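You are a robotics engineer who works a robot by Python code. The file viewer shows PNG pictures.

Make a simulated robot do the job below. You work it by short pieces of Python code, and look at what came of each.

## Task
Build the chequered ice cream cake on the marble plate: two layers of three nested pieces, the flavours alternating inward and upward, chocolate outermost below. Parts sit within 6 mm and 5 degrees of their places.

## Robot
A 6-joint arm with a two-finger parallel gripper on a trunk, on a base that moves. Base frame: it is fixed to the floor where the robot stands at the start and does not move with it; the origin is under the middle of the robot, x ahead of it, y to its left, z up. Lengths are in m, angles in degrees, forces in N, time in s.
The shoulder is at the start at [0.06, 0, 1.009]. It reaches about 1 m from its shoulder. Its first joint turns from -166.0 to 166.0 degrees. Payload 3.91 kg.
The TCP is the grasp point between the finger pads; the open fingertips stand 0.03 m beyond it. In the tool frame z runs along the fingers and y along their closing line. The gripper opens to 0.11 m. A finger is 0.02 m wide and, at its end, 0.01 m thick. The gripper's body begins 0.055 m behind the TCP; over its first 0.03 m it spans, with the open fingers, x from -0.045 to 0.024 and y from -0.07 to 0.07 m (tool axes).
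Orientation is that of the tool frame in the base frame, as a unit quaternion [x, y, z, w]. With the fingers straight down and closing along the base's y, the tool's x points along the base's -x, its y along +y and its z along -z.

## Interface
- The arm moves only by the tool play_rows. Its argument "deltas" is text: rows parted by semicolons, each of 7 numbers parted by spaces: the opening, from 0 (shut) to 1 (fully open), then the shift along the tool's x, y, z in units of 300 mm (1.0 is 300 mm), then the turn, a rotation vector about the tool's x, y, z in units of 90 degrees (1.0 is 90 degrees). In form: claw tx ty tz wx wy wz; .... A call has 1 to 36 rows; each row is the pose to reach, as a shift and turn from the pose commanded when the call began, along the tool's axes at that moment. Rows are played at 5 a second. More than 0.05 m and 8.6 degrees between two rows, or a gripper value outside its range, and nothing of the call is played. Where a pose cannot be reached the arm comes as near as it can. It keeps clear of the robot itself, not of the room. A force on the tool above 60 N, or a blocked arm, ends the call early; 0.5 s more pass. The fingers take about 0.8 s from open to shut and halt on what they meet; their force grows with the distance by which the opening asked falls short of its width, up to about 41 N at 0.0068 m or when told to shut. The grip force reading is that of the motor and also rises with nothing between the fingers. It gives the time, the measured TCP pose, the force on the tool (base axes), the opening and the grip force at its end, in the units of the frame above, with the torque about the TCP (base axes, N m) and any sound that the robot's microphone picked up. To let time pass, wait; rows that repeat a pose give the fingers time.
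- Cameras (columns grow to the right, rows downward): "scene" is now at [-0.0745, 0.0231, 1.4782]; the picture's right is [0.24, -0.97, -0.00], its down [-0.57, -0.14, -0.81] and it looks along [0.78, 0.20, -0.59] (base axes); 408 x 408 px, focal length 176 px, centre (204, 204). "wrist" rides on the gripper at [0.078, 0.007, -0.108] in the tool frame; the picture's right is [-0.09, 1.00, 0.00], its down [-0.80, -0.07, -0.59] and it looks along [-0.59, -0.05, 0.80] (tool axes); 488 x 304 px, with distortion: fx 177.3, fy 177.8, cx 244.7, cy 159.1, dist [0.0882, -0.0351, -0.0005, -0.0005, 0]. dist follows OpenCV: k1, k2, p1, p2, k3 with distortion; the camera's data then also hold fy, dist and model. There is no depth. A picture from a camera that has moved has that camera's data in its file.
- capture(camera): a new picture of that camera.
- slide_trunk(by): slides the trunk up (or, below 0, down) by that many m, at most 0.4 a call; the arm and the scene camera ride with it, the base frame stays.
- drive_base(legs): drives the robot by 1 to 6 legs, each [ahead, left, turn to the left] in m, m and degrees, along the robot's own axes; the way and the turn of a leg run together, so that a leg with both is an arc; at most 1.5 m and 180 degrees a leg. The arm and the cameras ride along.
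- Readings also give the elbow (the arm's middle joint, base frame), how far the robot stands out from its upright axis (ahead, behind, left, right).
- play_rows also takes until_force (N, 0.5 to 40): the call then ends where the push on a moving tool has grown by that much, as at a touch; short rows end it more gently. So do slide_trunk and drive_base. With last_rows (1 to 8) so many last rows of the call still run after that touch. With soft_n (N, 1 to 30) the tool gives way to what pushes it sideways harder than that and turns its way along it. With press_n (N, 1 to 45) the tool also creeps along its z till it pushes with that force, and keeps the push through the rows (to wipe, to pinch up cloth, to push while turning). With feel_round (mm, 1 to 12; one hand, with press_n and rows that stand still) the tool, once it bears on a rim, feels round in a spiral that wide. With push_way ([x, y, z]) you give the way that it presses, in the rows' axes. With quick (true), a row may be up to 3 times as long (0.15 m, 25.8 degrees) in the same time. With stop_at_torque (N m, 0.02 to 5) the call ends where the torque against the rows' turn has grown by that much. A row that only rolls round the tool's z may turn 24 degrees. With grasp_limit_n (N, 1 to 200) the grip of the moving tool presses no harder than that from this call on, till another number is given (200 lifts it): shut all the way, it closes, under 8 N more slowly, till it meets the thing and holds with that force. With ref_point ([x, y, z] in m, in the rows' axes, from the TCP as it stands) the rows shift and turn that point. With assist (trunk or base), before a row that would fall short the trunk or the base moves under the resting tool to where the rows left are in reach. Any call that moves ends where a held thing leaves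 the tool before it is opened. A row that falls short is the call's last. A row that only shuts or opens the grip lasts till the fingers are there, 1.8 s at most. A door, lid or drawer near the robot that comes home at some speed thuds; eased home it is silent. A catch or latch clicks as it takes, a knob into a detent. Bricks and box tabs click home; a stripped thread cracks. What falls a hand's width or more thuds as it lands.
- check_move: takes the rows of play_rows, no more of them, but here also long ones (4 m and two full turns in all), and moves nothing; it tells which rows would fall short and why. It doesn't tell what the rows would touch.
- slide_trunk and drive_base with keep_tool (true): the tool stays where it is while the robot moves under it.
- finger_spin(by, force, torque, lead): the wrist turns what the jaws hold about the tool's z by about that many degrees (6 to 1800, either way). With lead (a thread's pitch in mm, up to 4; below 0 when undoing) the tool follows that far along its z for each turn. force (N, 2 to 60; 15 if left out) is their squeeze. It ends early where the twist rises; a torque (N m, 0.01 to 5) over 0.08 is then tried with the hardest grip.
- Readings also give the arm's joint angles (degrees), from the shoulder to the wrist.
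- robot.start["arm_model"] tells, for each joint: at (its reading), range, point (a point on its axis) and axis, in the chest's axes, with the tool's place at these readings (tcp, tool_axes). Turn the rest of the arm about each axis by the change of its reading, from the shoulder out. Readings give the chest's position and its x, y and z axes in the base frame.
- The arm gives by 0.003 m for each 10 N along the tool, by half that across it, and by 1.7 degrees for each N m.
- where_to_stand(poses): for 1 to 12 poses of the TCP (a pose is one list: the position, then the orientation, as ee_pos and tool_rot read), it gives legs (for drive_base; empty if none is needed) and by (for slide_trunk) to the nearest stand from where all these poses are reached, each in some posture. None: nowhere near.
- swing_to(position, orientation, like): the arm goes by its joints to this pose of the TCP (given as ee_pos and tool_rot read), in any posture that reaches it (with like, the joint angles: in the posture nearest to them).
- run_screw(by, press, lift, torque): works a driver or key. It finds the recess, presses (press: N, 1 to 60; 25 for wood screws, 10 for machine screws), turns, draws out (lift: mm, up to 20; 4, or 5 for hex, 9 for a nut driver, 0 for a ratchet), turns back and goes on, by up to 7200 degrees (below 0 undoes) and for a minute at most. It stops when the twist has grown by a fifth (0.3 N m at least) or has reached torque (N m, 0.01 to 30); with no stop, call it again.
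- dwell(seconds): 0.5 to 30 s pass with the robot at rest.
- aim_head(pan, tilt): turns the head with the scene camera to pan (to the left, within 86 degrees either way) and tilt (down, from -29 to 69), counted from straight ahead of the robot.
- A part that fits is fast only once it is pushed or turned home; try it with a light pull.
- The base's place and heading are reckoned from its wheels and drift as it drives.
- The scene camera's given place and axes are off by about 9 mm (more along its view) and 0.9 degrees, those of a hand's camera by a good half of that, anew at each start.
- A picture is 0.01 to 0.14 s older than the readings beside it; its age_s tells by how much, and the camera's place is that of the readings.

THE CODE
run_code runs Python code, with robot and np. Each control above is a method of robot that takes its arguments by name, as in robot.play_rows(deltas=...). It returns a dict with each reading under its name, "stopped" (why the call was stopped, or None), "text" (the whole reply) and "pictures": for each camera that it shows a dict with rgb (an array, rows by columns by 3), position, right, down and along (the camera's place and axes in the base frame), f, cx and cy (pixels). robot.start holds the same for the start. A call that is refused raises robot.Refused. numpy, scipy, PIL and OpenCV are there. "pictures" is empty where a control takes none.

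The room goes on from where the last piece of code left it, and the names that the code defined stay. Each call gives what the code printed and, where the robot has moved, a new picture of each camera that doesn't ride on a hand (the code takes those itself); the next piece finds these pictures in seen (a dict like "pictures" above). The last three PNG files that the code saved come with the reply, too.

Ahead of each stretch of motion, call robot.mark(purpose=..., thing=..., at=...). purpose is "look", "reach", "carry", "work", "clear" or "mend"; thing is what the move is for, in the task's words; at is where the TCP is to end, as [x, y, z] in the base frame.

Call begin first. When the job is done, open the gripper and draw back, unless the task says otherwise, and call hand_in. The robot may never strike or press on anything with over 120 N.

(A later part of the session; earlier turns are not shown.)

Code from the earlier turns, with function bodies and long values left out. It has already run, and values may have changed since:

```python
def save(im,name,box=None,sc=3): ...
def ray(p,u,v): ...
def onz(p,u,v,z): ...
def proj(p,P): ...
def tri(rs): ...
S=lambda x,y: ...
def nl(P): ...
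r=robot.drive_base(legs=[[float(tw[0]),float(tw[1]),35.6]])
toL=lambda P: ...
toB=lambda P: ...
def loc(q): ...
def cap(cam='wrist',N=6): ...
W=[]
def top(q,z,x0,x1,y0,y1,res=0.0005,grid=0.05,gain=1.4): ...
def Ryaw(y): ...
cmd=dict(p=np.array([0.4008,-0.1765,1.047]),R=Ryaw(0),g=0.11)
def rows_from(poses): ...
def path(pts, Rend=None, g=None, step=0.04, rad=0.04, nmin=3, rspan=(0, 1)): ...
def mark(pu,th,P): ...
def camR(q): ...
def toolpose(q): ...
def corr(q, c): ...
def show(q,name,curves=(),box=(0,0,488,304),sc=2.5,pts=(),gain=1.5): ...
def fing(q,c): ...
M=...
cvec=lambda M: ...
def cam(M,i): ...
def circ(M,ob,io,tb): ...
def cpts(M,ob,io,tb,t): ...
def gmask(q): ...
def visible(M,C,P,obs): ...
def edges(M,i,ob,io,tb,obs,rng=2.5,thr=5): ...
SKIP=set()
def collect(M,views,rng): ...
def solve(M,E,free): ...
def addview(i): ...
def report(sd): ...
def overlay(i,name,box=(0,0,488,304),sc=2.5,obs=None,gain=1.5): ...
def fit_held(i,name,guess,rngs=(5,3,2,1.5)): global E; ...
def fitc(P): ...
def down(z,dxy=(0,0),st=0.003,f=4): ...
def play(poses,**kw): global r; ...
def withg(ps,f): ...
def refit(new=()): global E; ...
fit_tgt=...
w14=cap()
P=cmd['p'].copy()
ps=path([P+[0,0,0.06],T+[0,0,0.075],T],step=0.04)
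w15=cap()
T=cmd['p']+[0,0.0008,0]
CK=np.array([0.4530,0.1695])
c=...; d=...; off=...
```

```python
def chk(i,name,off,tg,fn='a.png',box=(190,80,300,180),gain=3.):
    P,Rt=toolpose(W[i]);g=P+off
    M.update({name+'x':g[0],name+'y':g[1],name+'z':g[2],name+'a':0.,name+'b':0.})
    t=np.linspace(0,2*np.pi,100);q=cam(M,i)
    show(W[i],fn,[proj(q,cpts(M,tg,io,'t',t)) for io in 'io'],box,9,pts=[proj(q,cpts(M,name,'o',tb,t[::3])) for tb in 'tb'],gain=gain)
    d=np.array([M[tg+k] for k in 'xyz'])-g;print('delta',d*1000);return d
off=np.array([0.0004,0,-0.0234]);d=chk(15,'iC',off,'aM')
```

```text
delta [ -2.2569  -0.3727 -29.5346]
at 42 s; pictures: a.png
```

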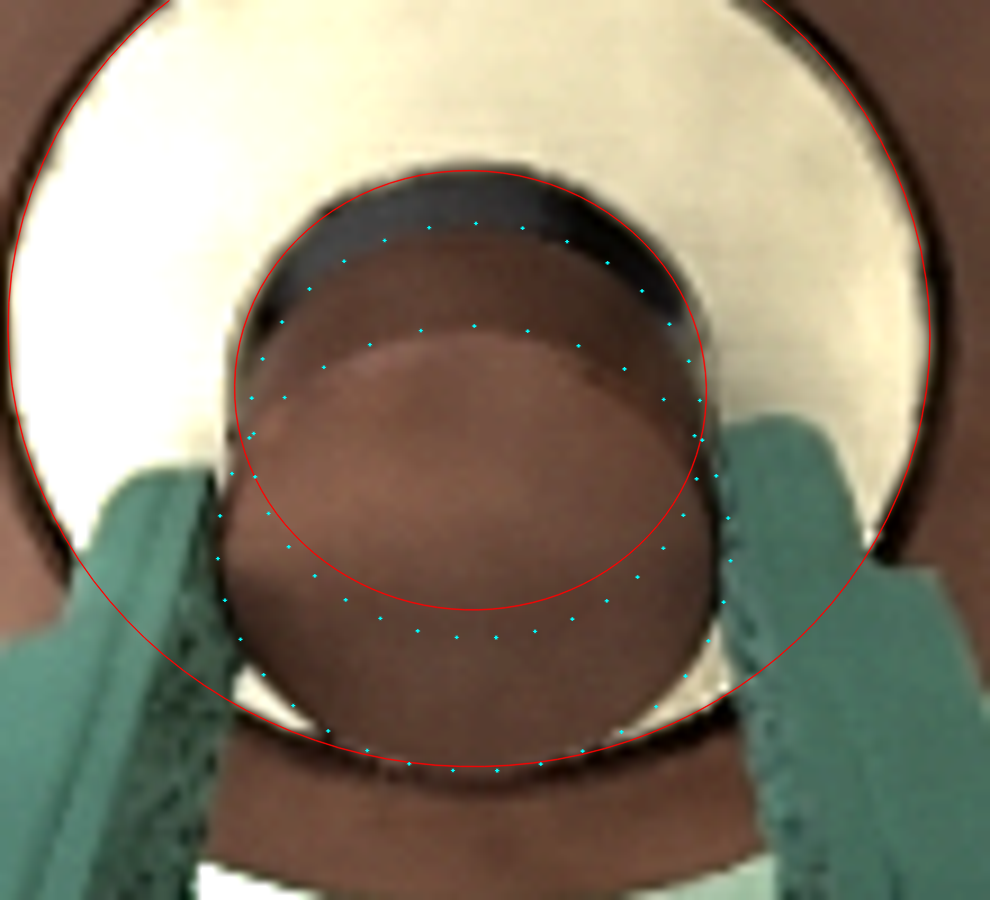

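```python
down(0.873,(-0.0011,-0.0002),st=0.003,f=5)
w17=cap();addview(16)
c=fit_tgt(16,'aM',[0.4527,0.169,0.836],[],rngs=(3,2,1.5))
d=chk(16,'iC',off,'aM',gain=2.)
```

```text
t 43.3 stopped None ee [0.4521 0.1705 0.8725] err [ 0.0002  0.0012 -0.0005] rot err [-0.11  0.04 -0.09] F [ 0.   0.9 -0.1] T [ 0.02  0.04 -0.04] gap 0.0467 12.5 []
aM [0.4536 0.1687 0.8384] rms 0.33 [0. 0.]
delta [  0.0554  -0.4246 -11.2517]
at 43 s; pictures: scene, a.png
```

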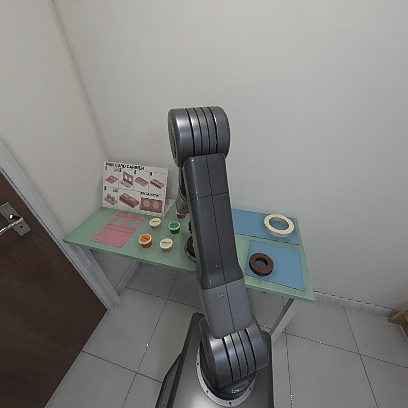

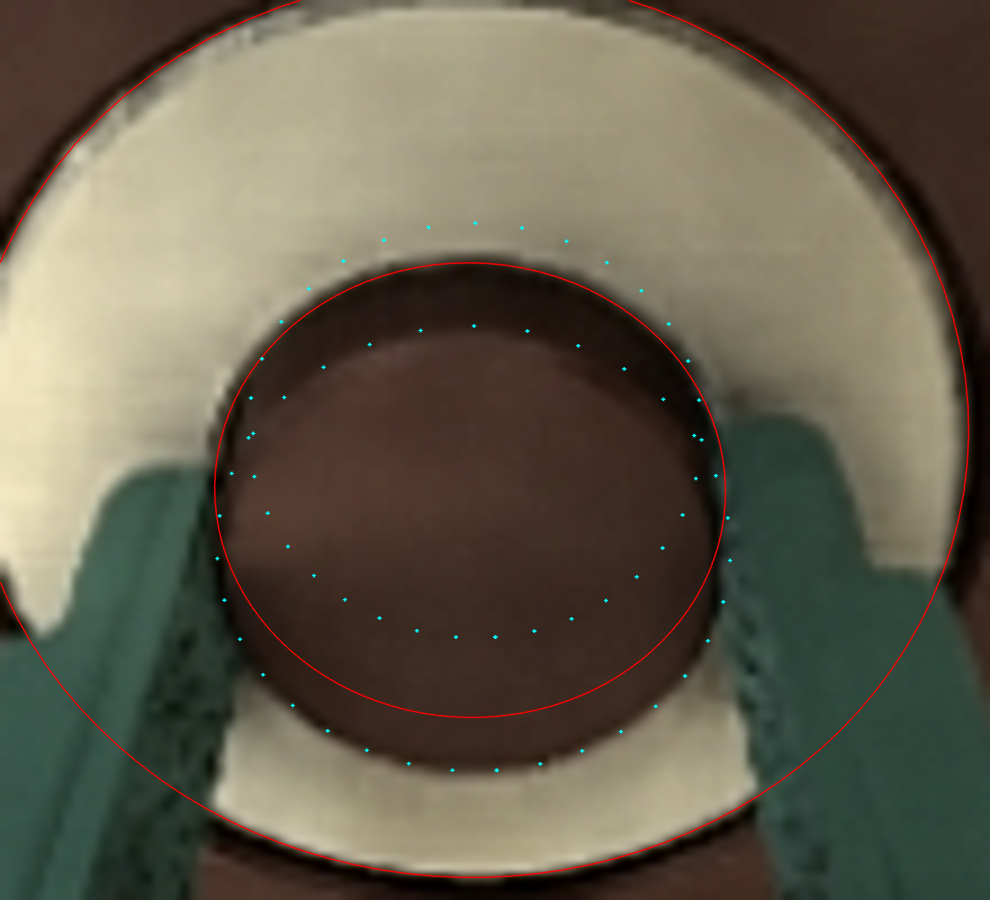

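```python
P=cmd['p'].copy()
mark('clear','chocolate core',P+[0,0,0.04])
play([(P,cmd['R'],0.056)])
w18=cap();addview(17)
for i in range(80):SKIP.update({(i,'aC','ob')})
cc=fit_tgt(17,'aC',[0.4536,0.169,0.837],[],rngs=(2,1.5))
show(w18,'a.png',[],(130,10,350,200),5,gain=2.)
```

```text
t 44.1 stopped None ee [0.4522 0.17   0.873 ] err [0.0003 0.0007 0.    ] rot err [-0.18  0.18 -0.09] F [0.3 0.2 0.6] T [ 0.01 -0.02 -0.01] gap 0.0556 0.0 []
aC [0.45   0.169  0.8444] rms 0.35 [0. 0.]
at 44 s; pictures: scene, a.png
```

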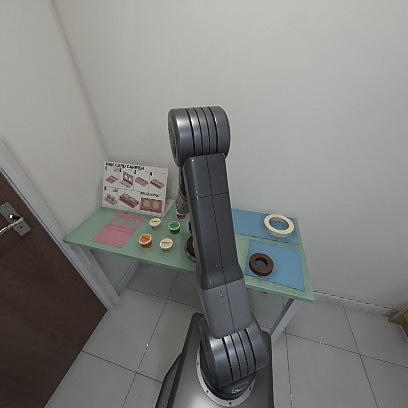

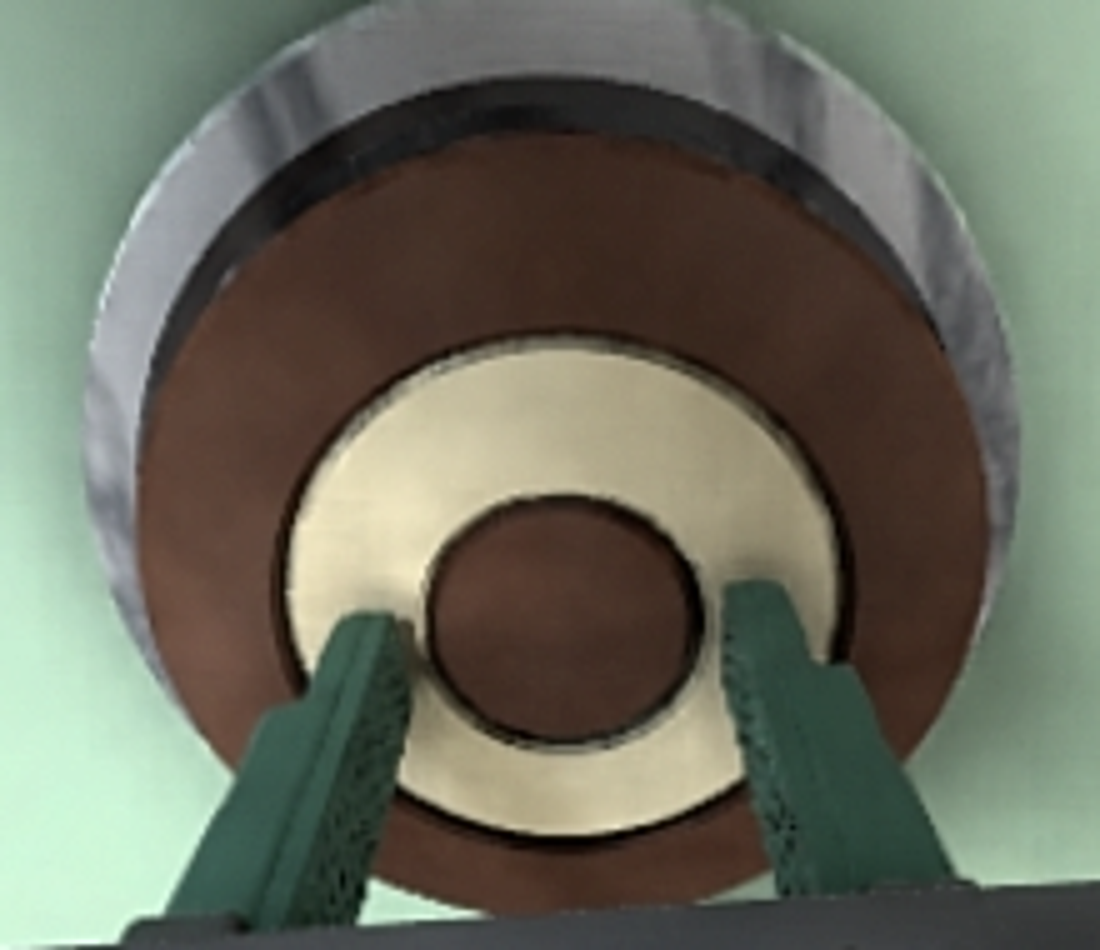

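```python
P=cmd['p'].copy();T=np.array([0.6812,-0.1232,0.8485])
mark('reach','large vanilla ring',T)
ps=path([P+[0,0,0.06],T+[0,0,0.08],T],step=0.04)
play(withg(ps,lambda k,P:float(np.interp(k,[3,6],[0.056,0.046]))))
w19=cap();off=fit_held(18,'hL',[0,-0.062,-0.016])
overlay(18,'a.png',obs=['hL'])
```

```text
t 48.4 stopped None ee [ 0.6815 -0.1242  0.8464] err [ 0.0003 -0.001  -0.0021] rot err [0.04 0.11 0.05] F [-0.4  0.2  0.1] T [ 0.02 -0.    0.  ] gap 0.046 0.1 []
held hL off mm [  0.4 -60.5 -15.7] tilt [-0.16  0.06] rms 0.26 tool [ 0.6813 -0.1256  0.8474]
at 48 s; pictures: scene, a.png
```

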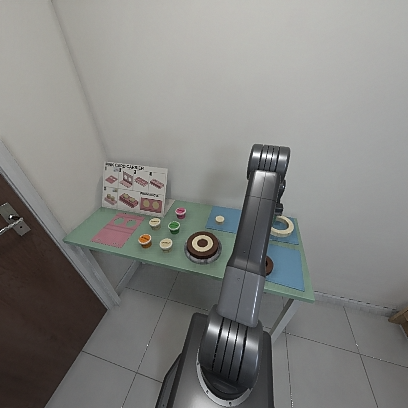

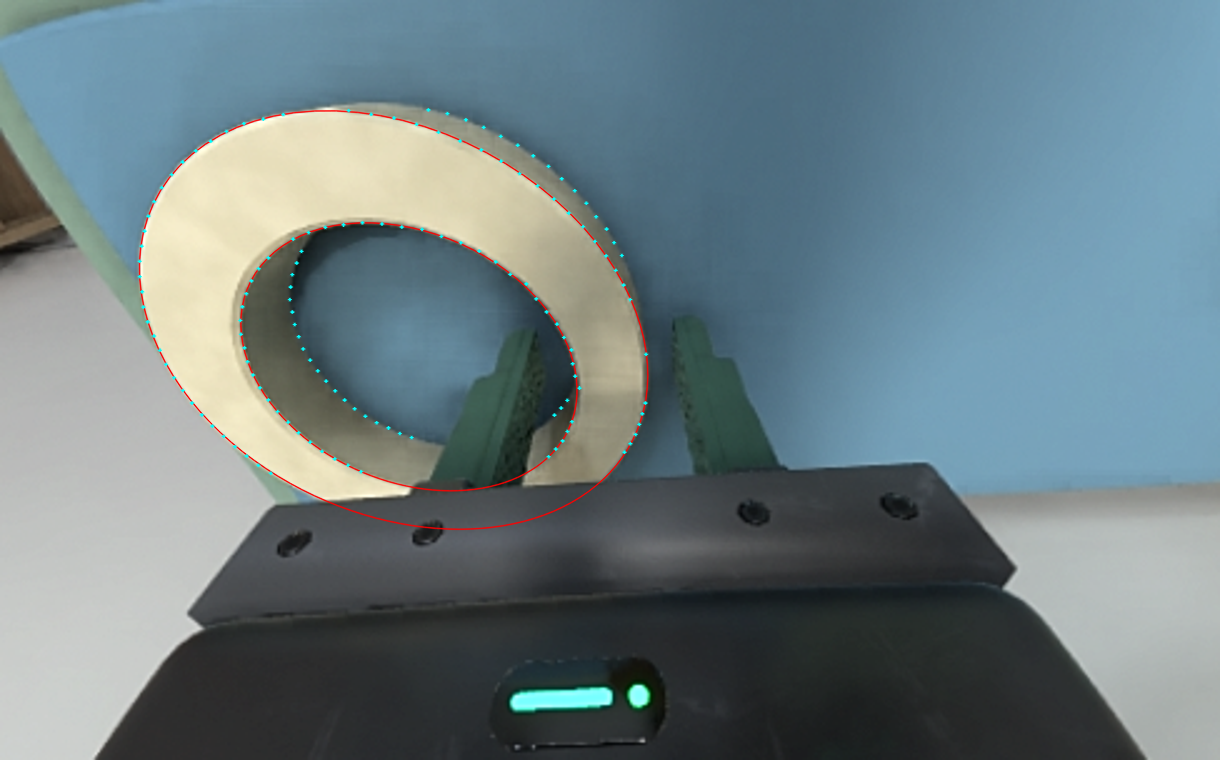

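```python
T=cmd['p']+[0,0.001,0]
play([(T,cmd['R'],0.035),(T,cmd['R'],0.0),(T,cmd['R'],0.0)],grasp_limit_n=28)
G_=np.array([0.4530,0.2308,0.894])
mark('carry','large vanilla ring',[G_[0],G_[1],0.877])
if 0.021<r['finger_gap']<0.027:
    play(path([T+[0,0,0.078],G_+[0.005,-0.005,0.03],G_],step=0.038,rad=0.035))
    w20=cap();off=fit_held(19,'iL',off+[0,-0.0012,0],rngs=(4,3,2,1.5))
    print([M['iL'+k] for k in 'xyz'])
    for i in range(80):SKIP.update({(i,'qP','ib'),(i,'qP','ob')})
    cp=fit_tgt(19,'qP',[M['pP'+k] for k in 'xyz'],['iL','aL'],rngs=(3,2,1.5),free='xy')
    overlay(19,'a.png',(40,0,300,210),5,obs=['qP','aL','aM','iL'],gain=1.5)
```

```text
t 50.2 stopped None ee [ 0.6804 -0.1234  0.8465] err [-0.0008 -0.0012 -0.002 ] rot err [ 0.11  0.33 -0.09] F [-0.5  0.6  0.1] T [-0.    0.03 -0.03] gap 0.0237 25.9 []
t 54.3 stopped None ee [0.4532 0.2324 0.8937] err [ 0.0002  0.0016 -0.0003] rot err [-0.07  0.14  0.05] F [ 0.3 -0.1 -1.4] T [ 0.13 -0.01 -0.01] gap 0.0237 25.4 []
held iL off mm [  1.6 -61.9 -15.6] tilt [0.17 0.27] rms 0.32 tool [0.4526 0.2323 0.8951]
[np.float64(0.45425454543292443), np.float64(0.17045039513700844), np.float64(0.8795220705340627)]
qP [0.4535 0.168  0.8158] rms 0.39 [0. 0.]
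at 54 s; pictures: scene, a.png
```

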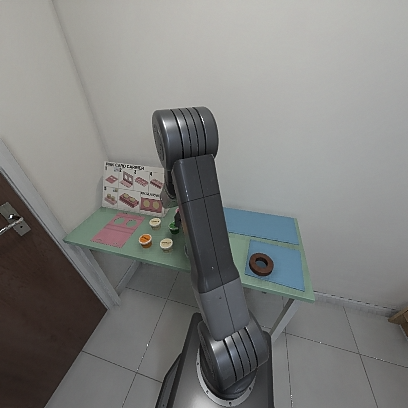

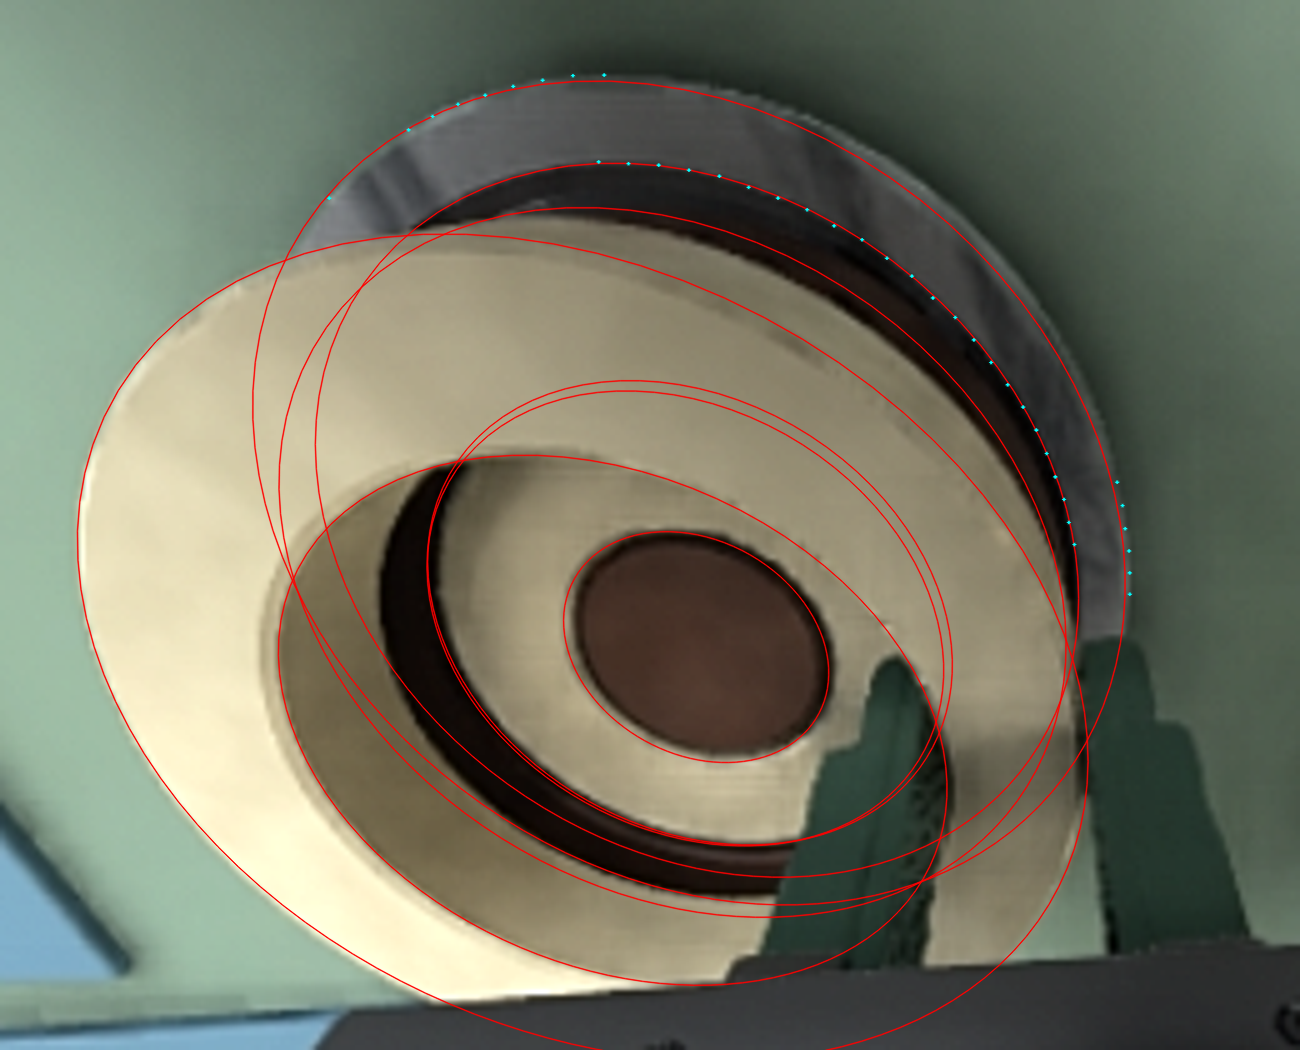

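```python
down(0.871,(-0.0004,-0.0014),st=0.003,f=4)
w21=cap();off=fit_held(20,'iL',off,rngs=(3,2,1.5))
print([M['iL'+k] for k in 'xyz'])
cp=fit_tgt(20,'qP',[M['pP'+k] for k in 'xyz'],['iL','aL'],rngs=(3,2,1.5),free='xy')
overlay(20,'a.png',(40,0,300,210),5,obs=['qP','aL'],gain=1.8)
```

```text
t 56.1 stopped stopped in row 7: the force on the tool changed by as much as was asked; the commanded pose now lies on the row's line, as far along as the tool got ee [0.4536 0.2324 0.8778] err [0.001  0.003  0.0068] rot err [-0.07  0.14  0.05] F [-0.7 -0.1 -0.7] T [ 0.04 -0.    0.  ] gap 0.0237 25.6 []
held iL off mm [  1.5 -61.9 -14.9] tilt [0.03 0.27] rms 0.31 tool [0.4526 0.2307 0.8791]
[np.float64(0.45413275149331295), np.float64(0.16880868260496076), np.float64(0.8641693776551707)]
qP [0.4532 0.1677 0.8158] rms 0.37 [0. 0.]
at 56 s; pictures: scene, a.png
```

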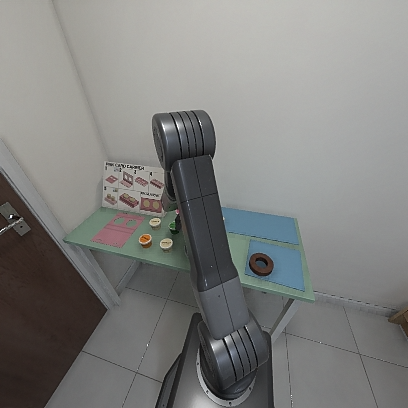

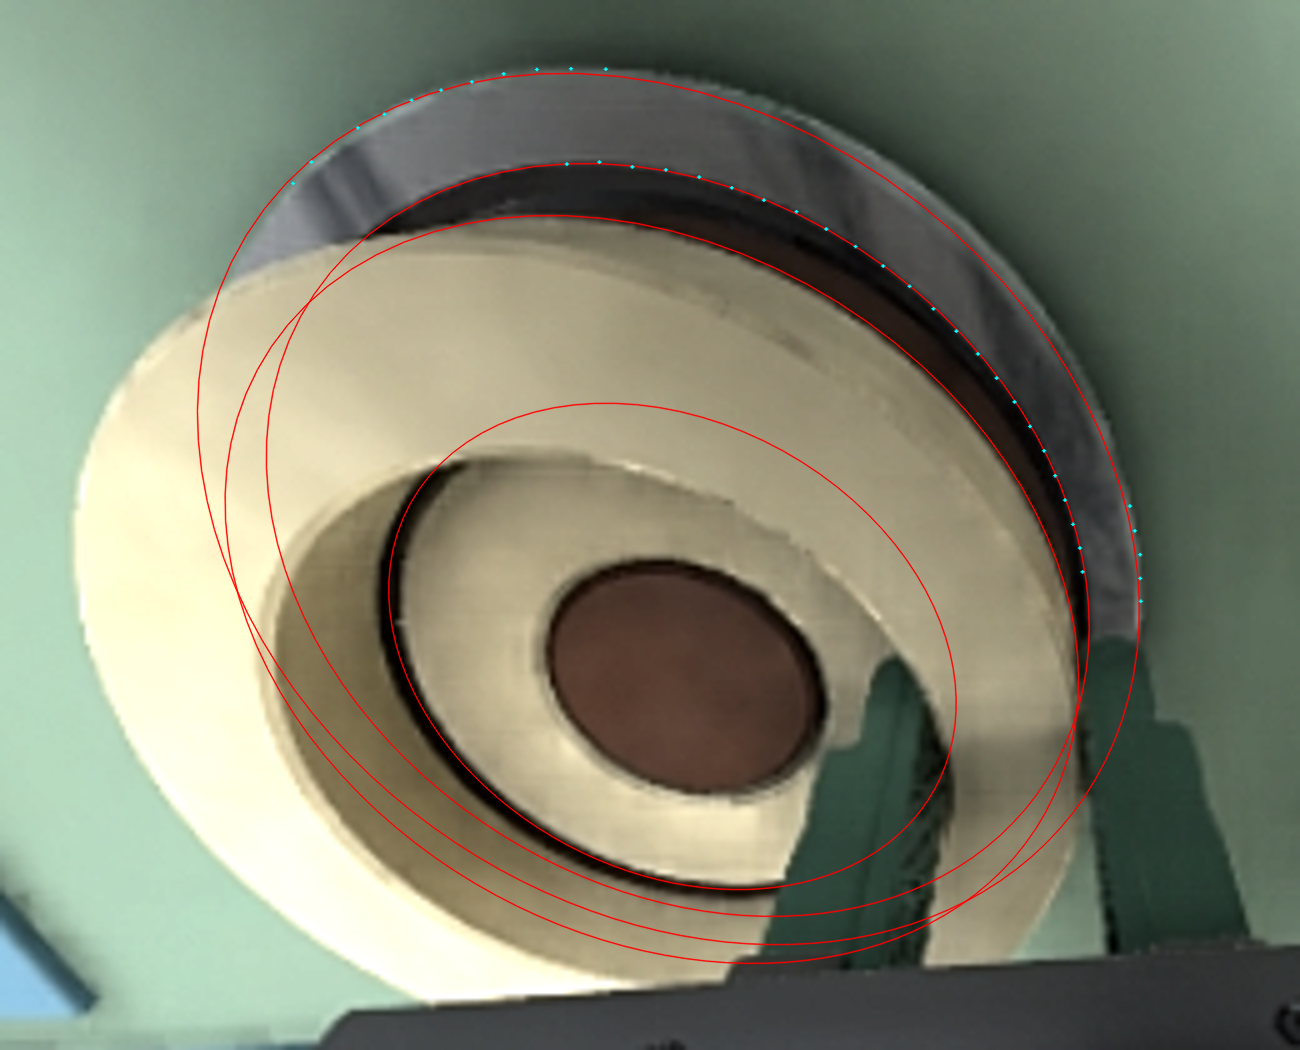

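```python
P=cmd['p'].copy()
mark('clear','large vanilla ring',P+[0,0,0.05])
play([(P,cmd['R'],0.042)])
T=np.array([0.4145,-0.097,0.8565])
mark('reach','middle chocolate ring',T)
ps=path([P+[0,0,0.075],T+[0,0,0.08],T],step=0.036,rad=0.035)
play(withg(ps,lambda k,P:float(np.interp(k,[4,9],[0.042,0.11]))))
w22=cap();off=fit_held(21,'hM',[0,0,-0.024])
overlay(21,'a.png',obs=['hM'])
```

```text
t 57.7 stopped None ee [0.4536 0.2317 0.8775] err [ 0.001   0.0023 -0.0003] rot err [-0.18  0.18  0.05] F [ 0.4 -0.7 -0.1] T [-0.04 -0.01 -0.01] gap 0.042 0.1 []
t 62.2 stopped None ee [ 0.4138 -0.0974  0.857 ] err [-0.0007 -0.0004  0.0005] rot err [0.07 0.22 0.05] F [-0.2 -0.1 -0.2] T [-0.01  0.01  0.  ] gap 0.1096 0.0 []
held hM off mm [  1.8   1.6 -26. ] tilt [ 0.11 -0.15] rms 0.27 tool [ 0.4129 -0.0993  0.8577]
at 62 s; pictures: scene, a.png
```

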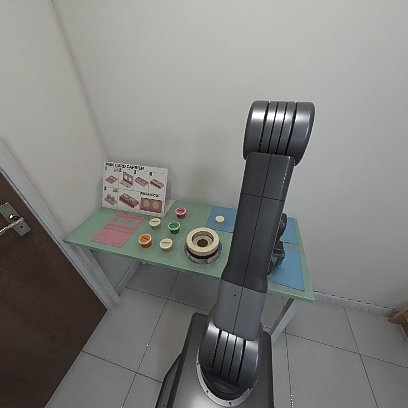

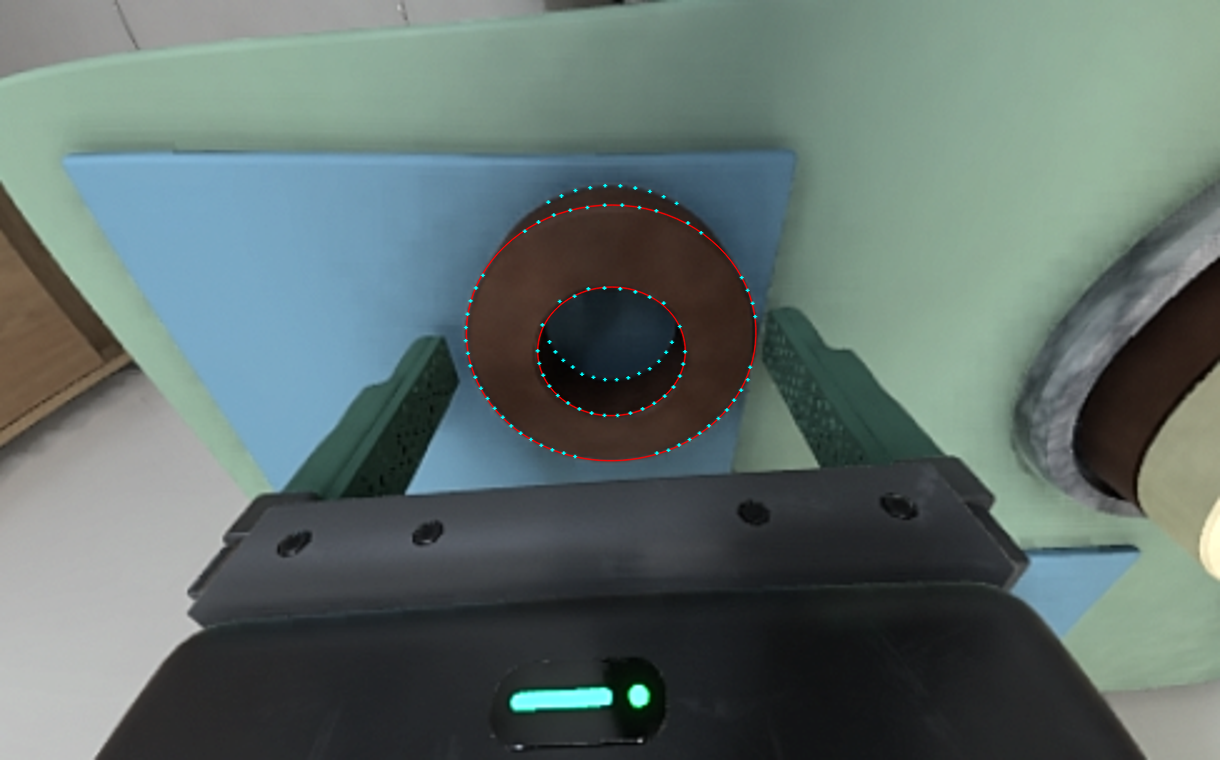

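```python
T=cmd['p']+[0.0012,0.0014,-0.0023]
play([(T,cmd['R'],0.106),(T,cmd['R'],0.0),(T,cmd['R'],0.0)],grasp_limit_n=20)
w23=cap();off=fit_held(22,'hM',[0.0006,0,-0.024],rngs=(4,3,2,1.5))
G_=np.array([0.4530,0.1695,0.919])
mark('carry','middle chocolate ring',[G_[0],G_[1],0.898])
if 0.093<r['finger_gap']<0.1:
    play(path([T+[0,0,0.09],G_+[0,-0.003,0.028],G_],step=0.036,rad=0.03))
    w24=cap();off=fit_held(23,'iM',off,rngs=(2,1.5))
    for i in range(80):SKIP.update({(i,'bL','ib')})
    c=fit_tgt(23,'bL',[0.4541,0.1688,0.862],['iM'])
    d=c-[M['iMx'],M['iMy'],M['iMz']];print('delta mm',d*1000)
    overlay(23,'a.png',(130,10,350,200),5,obs=['bL','iM'])
```

```text
t 63.6 stopped None ee [ 0.4142 -0.0947  0.8546] err [-0.0015  0.0009  0.0004] rot err [0.14 0.44 0.02] F [0.1 0.6 0.7] T [ 0.01 -0.03  0.01] gap 0.0965 17.6 []
held hM off mm [  0.3  -0.1 -23.6] tilt [ 0.01 -0.14] rms 0.29 tool [ 0.4142 -0.0968  0.8553]
t 67.5 stopped None ee [0.454  0.17   0.9216] err [0.001  0.0005 0.0026] rot err [ 0.    0.   -0.09] F [ 0.5 -0.3 -0.9] T [-0.01 -0.    0.02] gap 0.0965 18.0 []
held iM off mm [  0.4  -0.4 -23.4] tilt [ 0.08 -0.06] rms 0.37 tool [0.4529 0.1685 0.9215]
bL [0.4527 0.1667 0.8639] rms 0.39 [0. 0.]
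delta mm [ -0.5668  -1.4791 -34.1454]
at 67 s; pictures: scene, a.png
```

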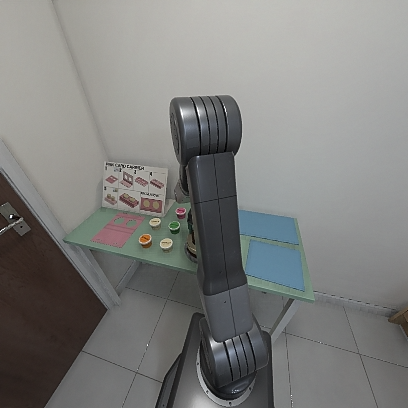

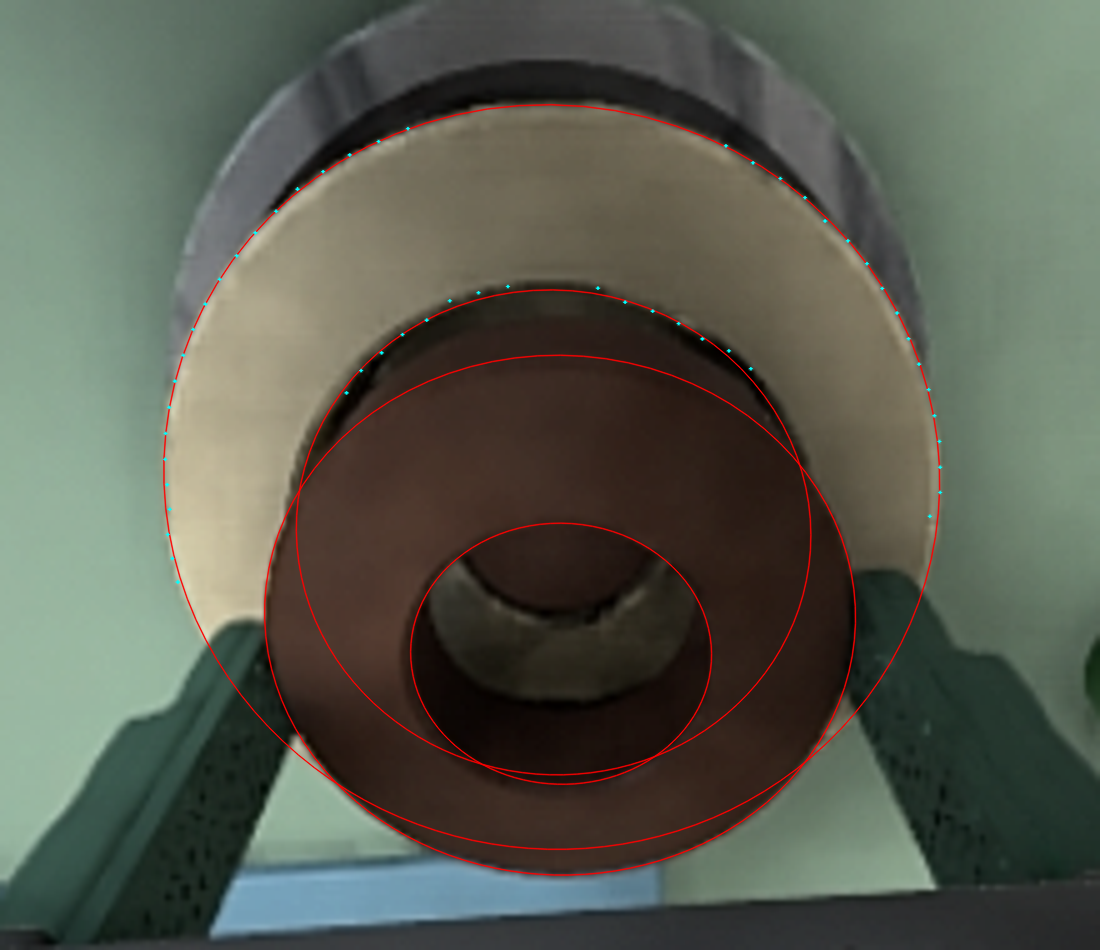

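```python
down(0.8982,(0,-0.0013),st=0.003,f=5)
w25=cap();off=fit_held(24,'iM',off,rngs=(2,1.5))
c=fit_tgt(24,'bL',c,['iM'],rngs=(3,2,1.5))
d=c-[M['iMx'],M['iMy'],M['iMz']];print('delta mm',d*1000)
show(w25,'a.png',[],(130,10,350,200),5,gain=1.8)
```

```text
t 69.2 stopped None ee [0.4536 0.1678 0.8971] err [ 0.0006 -0.0004 -0.0011] rot err [ 0.    0.   -0.09] F [-0.  -0.2 -0.6] T [-0.02 -0.02  0.05] gap 0.0965 18.0 []
held iM off mm [  0.1  -0.4 -22.7] tilt [0.4  0.36] rms 0.34 tool [0.4542 0.1677 0.8983]
bL [0.4543 0.1686 0.8634] rms 0.43 [0. 0.]
delta mm [  0.0553   1.2023 -12.3093]
at 69 s; pictures: scene, a.png
```

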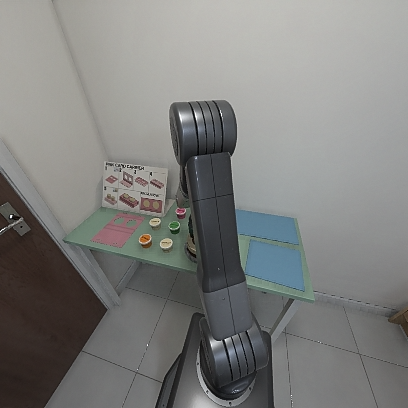

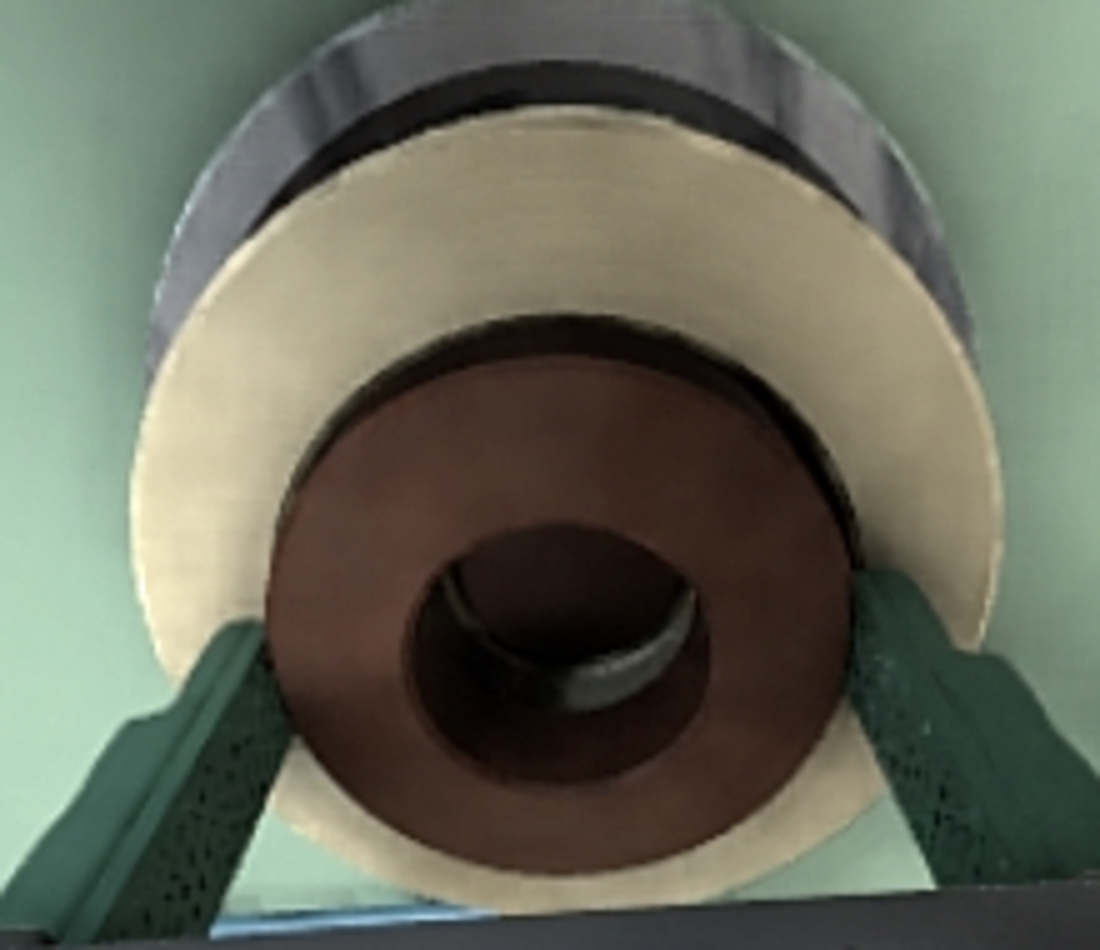

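```python
P=cmd['p'].copy()
mark('clear','middle chocolate ring',P+[0,0,0.04])
play([(P,cmd['R'],0.105)])
w26=cap();addview(25);show(w26,'a.png',[],(130,10,350,200),5,gain=1.8)
T=np.array([0.6445,0.1225,0.856])
mark('reach','vanilla core',T)
ps=path([P+[0,0,0.05],T+[0,0,0.08],T],step=0.036,rad=0.035)
play(withg(ps,lambda k,P:float(np.interp(k,[2,7],[0.105,0.068]))))
w27=cap();off=fit_held(26,'hC',[0,0,-0.024])
overlay(26,'b.png',obs=['hC'])
```

```text
t 70.0 stopped None ee [0.4531 0.168  0.8985] err [ 0.0001 -0.0002  0.0003] rot err [ 0.    0.   -0.09] F [-0.5  0.8 -0.3] T [-0.02  0.    0.  ] gap 0.1057 0.2 []
t 73.2 stopped None ee [0.6447 0.1238 0.8548] err [ 0.0002  0.0013 -0.0012] rot err [0.18 0.18 0.16] F [0.4 0.8 0.6] T [ 0.   -0.01  0.  ] gap 0.0673 0.0 []
held hC off mm [ -0.6  -1.5 -24.7] tilt [-0.12  0.29] rms 0.29 tool [0.6465 0.1233 0.8568]
at 73 s; pictures: scene, a.png, b.png
```

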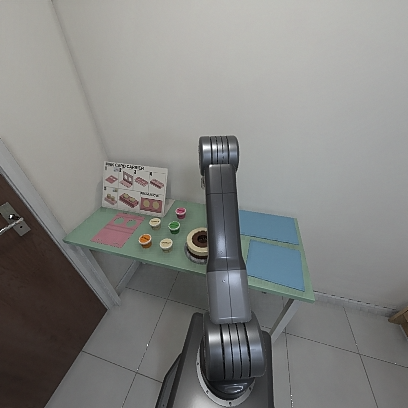

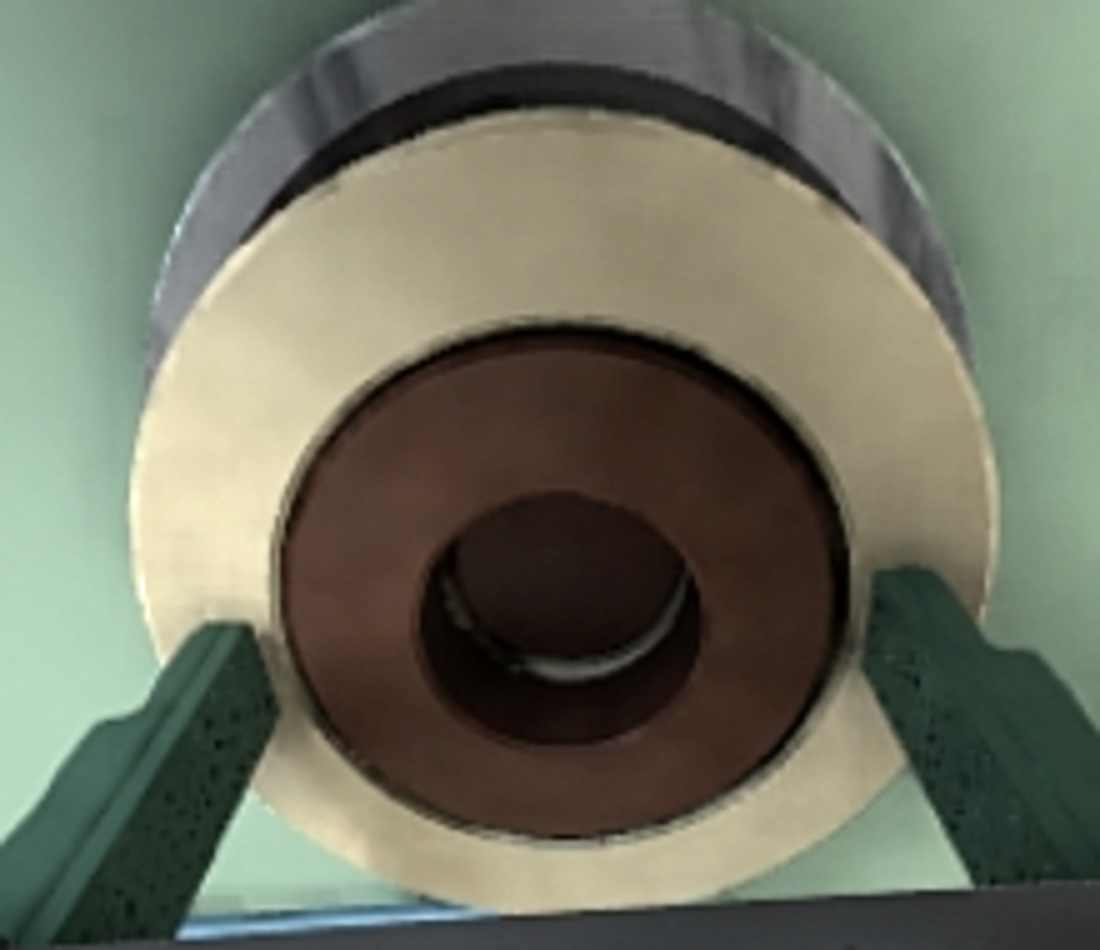

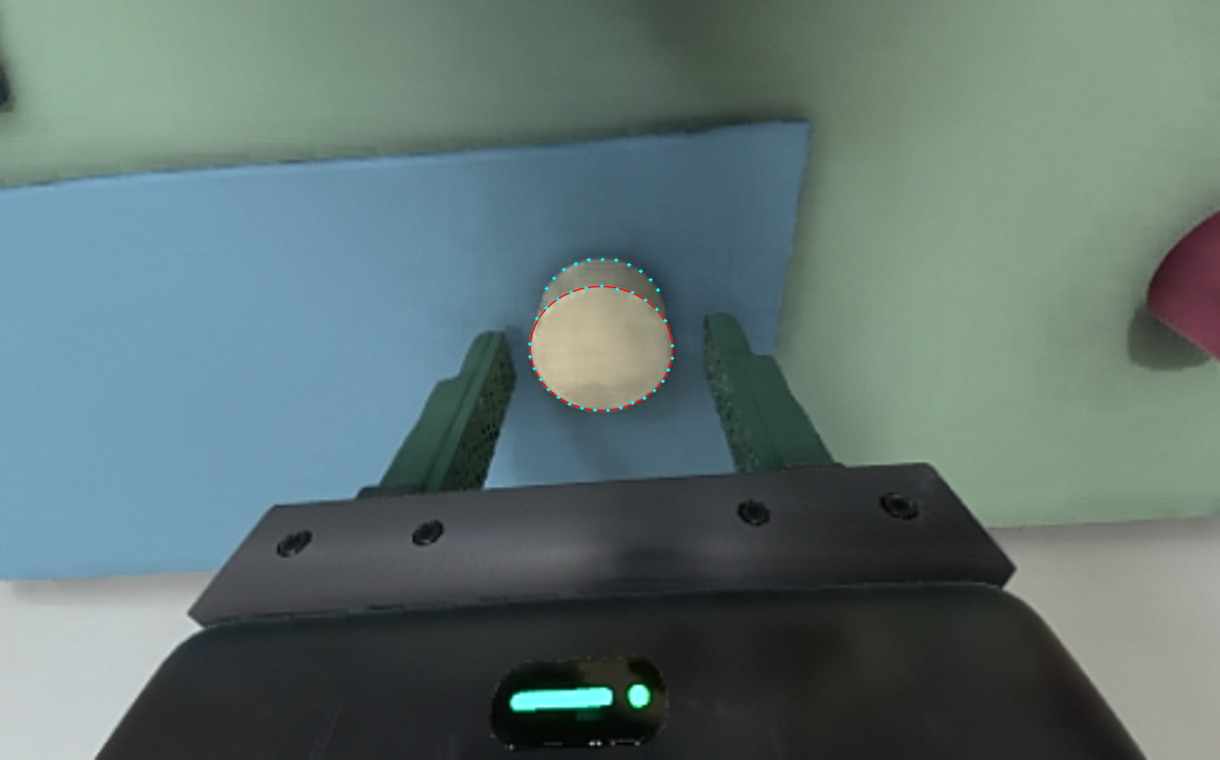

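```python
for i in range(80):SKIP.update({(i,'bM','ob'),(i,'bM','ib')})
cm=fit_tgt(25,'bM',[0.4542,0.1674,0.863],[],rngs=(2,1.5));print(cm-toolpose(w26)[0])
T=cmd['p']+[-0.0006,-0.0012,-0.0005]
play([(T,cmd['R'],0.058),(T,cmd['R'],0.0),(T,cmd['R'],0.0)],grasp_limit_n=14)
G_=np.array([0.4528,0.1682,0.919])
mark('carry','vanilla core',[G_[0],G_[1],0.898])
if 0.044<r['finger_gap']<0.051:
    play(path([T+[0,0,0.09],G_+[0.003,0,0.028],G_],step=0.036,rad=0.03))
    w28=cap();off=fit_held(27,'iC',[0,-0.0003,-0.024],rngs=(3,2,1.5))
    c=fit_tgt(27,'bM',[0.4542,0.1674,0.863],['iC'],rngs=(3,2,1.5))
    d=c-[M['iCx'],M['iCy'],M['iCz']];print('delta mm',d*1000)
    overlay(27,'a.png',(170,50,320,180),7,obs=['bM','iC'],gain=2.2)
    c2=fit_tgt(27,'bL',[0.4542,0.1686,0.863],['iC'],rngs=(3,2,1.5))
```

```text
bM [0.4532 0.168  0.8672] rms 0.42 [0. 0.]
[-0.0009 -0.0003 -0.033 ]
t 75.3 stopped None ee [0.6445 0.1222 0.8557] err [0.0006 0.0009 0.0002] rot err [0.07 0.22 0.05] F [-0.3 -0.3 -0.6] T [0.03 0.   0.  ] gap 0.0469 11.8 []
t 78.0 stopped None ee [0.4517 0.1705 0.9203] err [-0.0011  0.0023  0.0013] rot err [-0.07  0.14 -0.09] F [-0.4  0.5 -0.8] T [ 0.02 -0.01 -0.02] gap 0.0469 11.5 []
held iC off mm [ -0.6  -0.3 -23.1] tilt [-0.51  0.88] rms 0.29 tool [0.4518 0.1686 0.9204]
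bM [0.4524 0.1678 0.8685] rms 0.47 [0. 0.]
delta mm [  1.143   -0.5205 -28.8337]
bL [0.4545 0.1679 0.8636] rms 0.31 [0. 0.]
at 78 s; pictures: scene, a.png
```

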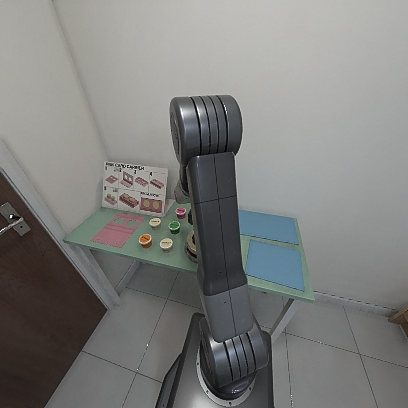

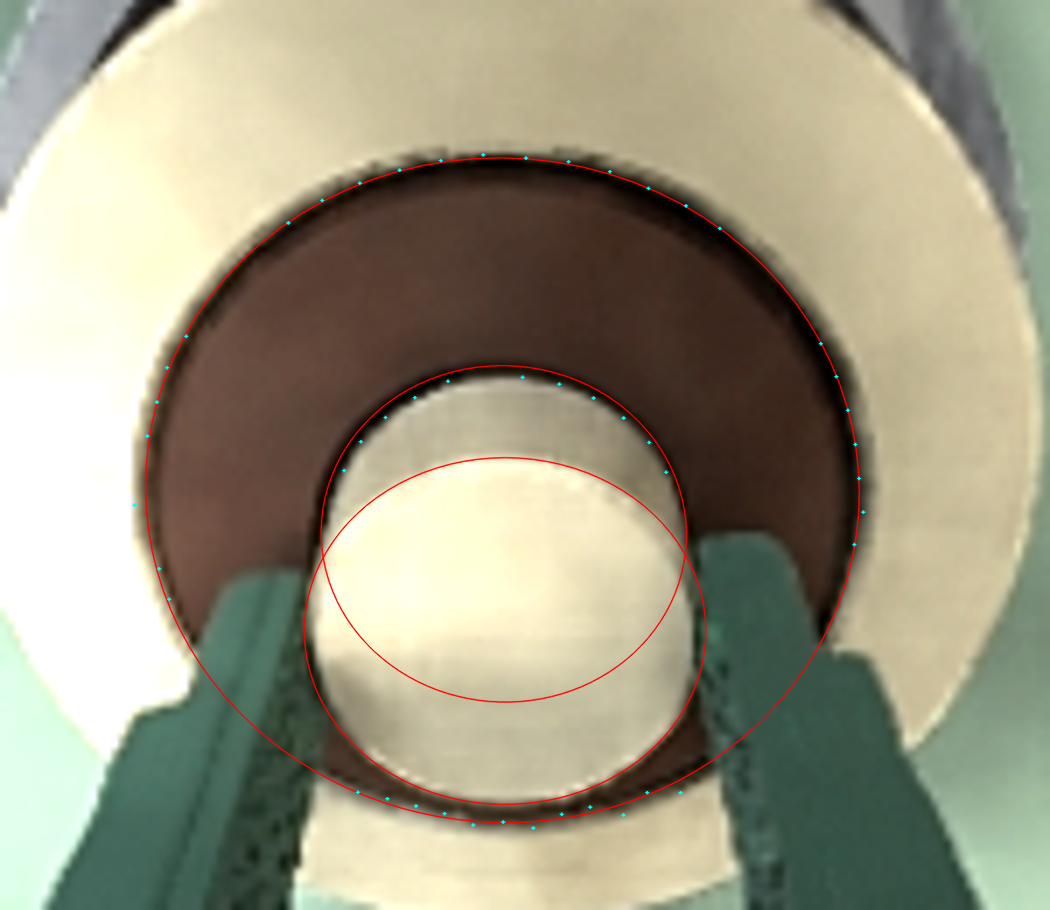

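```python
cl=fit_tgt(25,'bL',[0.4542,0.1686,0.863],[],rngs=(3,2,1.5))
SKIP.add((25,'bM','ot'))
cm=fit_tgt(25,'bM',cl+[0,-0.001,0],[],rngs=(2,1.5),free='xy');print((cm-cl)*1000)
overlay(25,'a.png',(170,50,320,180),7,obs=['bM'],gain=3.)
g=c2+cm-cl;M.update(bMx=g[0],bMy=g[1],bMz=g[2])
d=chk(27,'iC',off,'bM',fn='b.png')
```

```text
bL [0.4546 0.1686 0.8646] rms 0.31 [0. 0.]
bM [0.4545 0.1679 0.8646] rms 0.33 [0. 0.]
[-0.0555 -0.6835  0.    ]
delta [  3.176   -1.1887 -33.7059]
at 78 s; pictures: a.png, b.png
```

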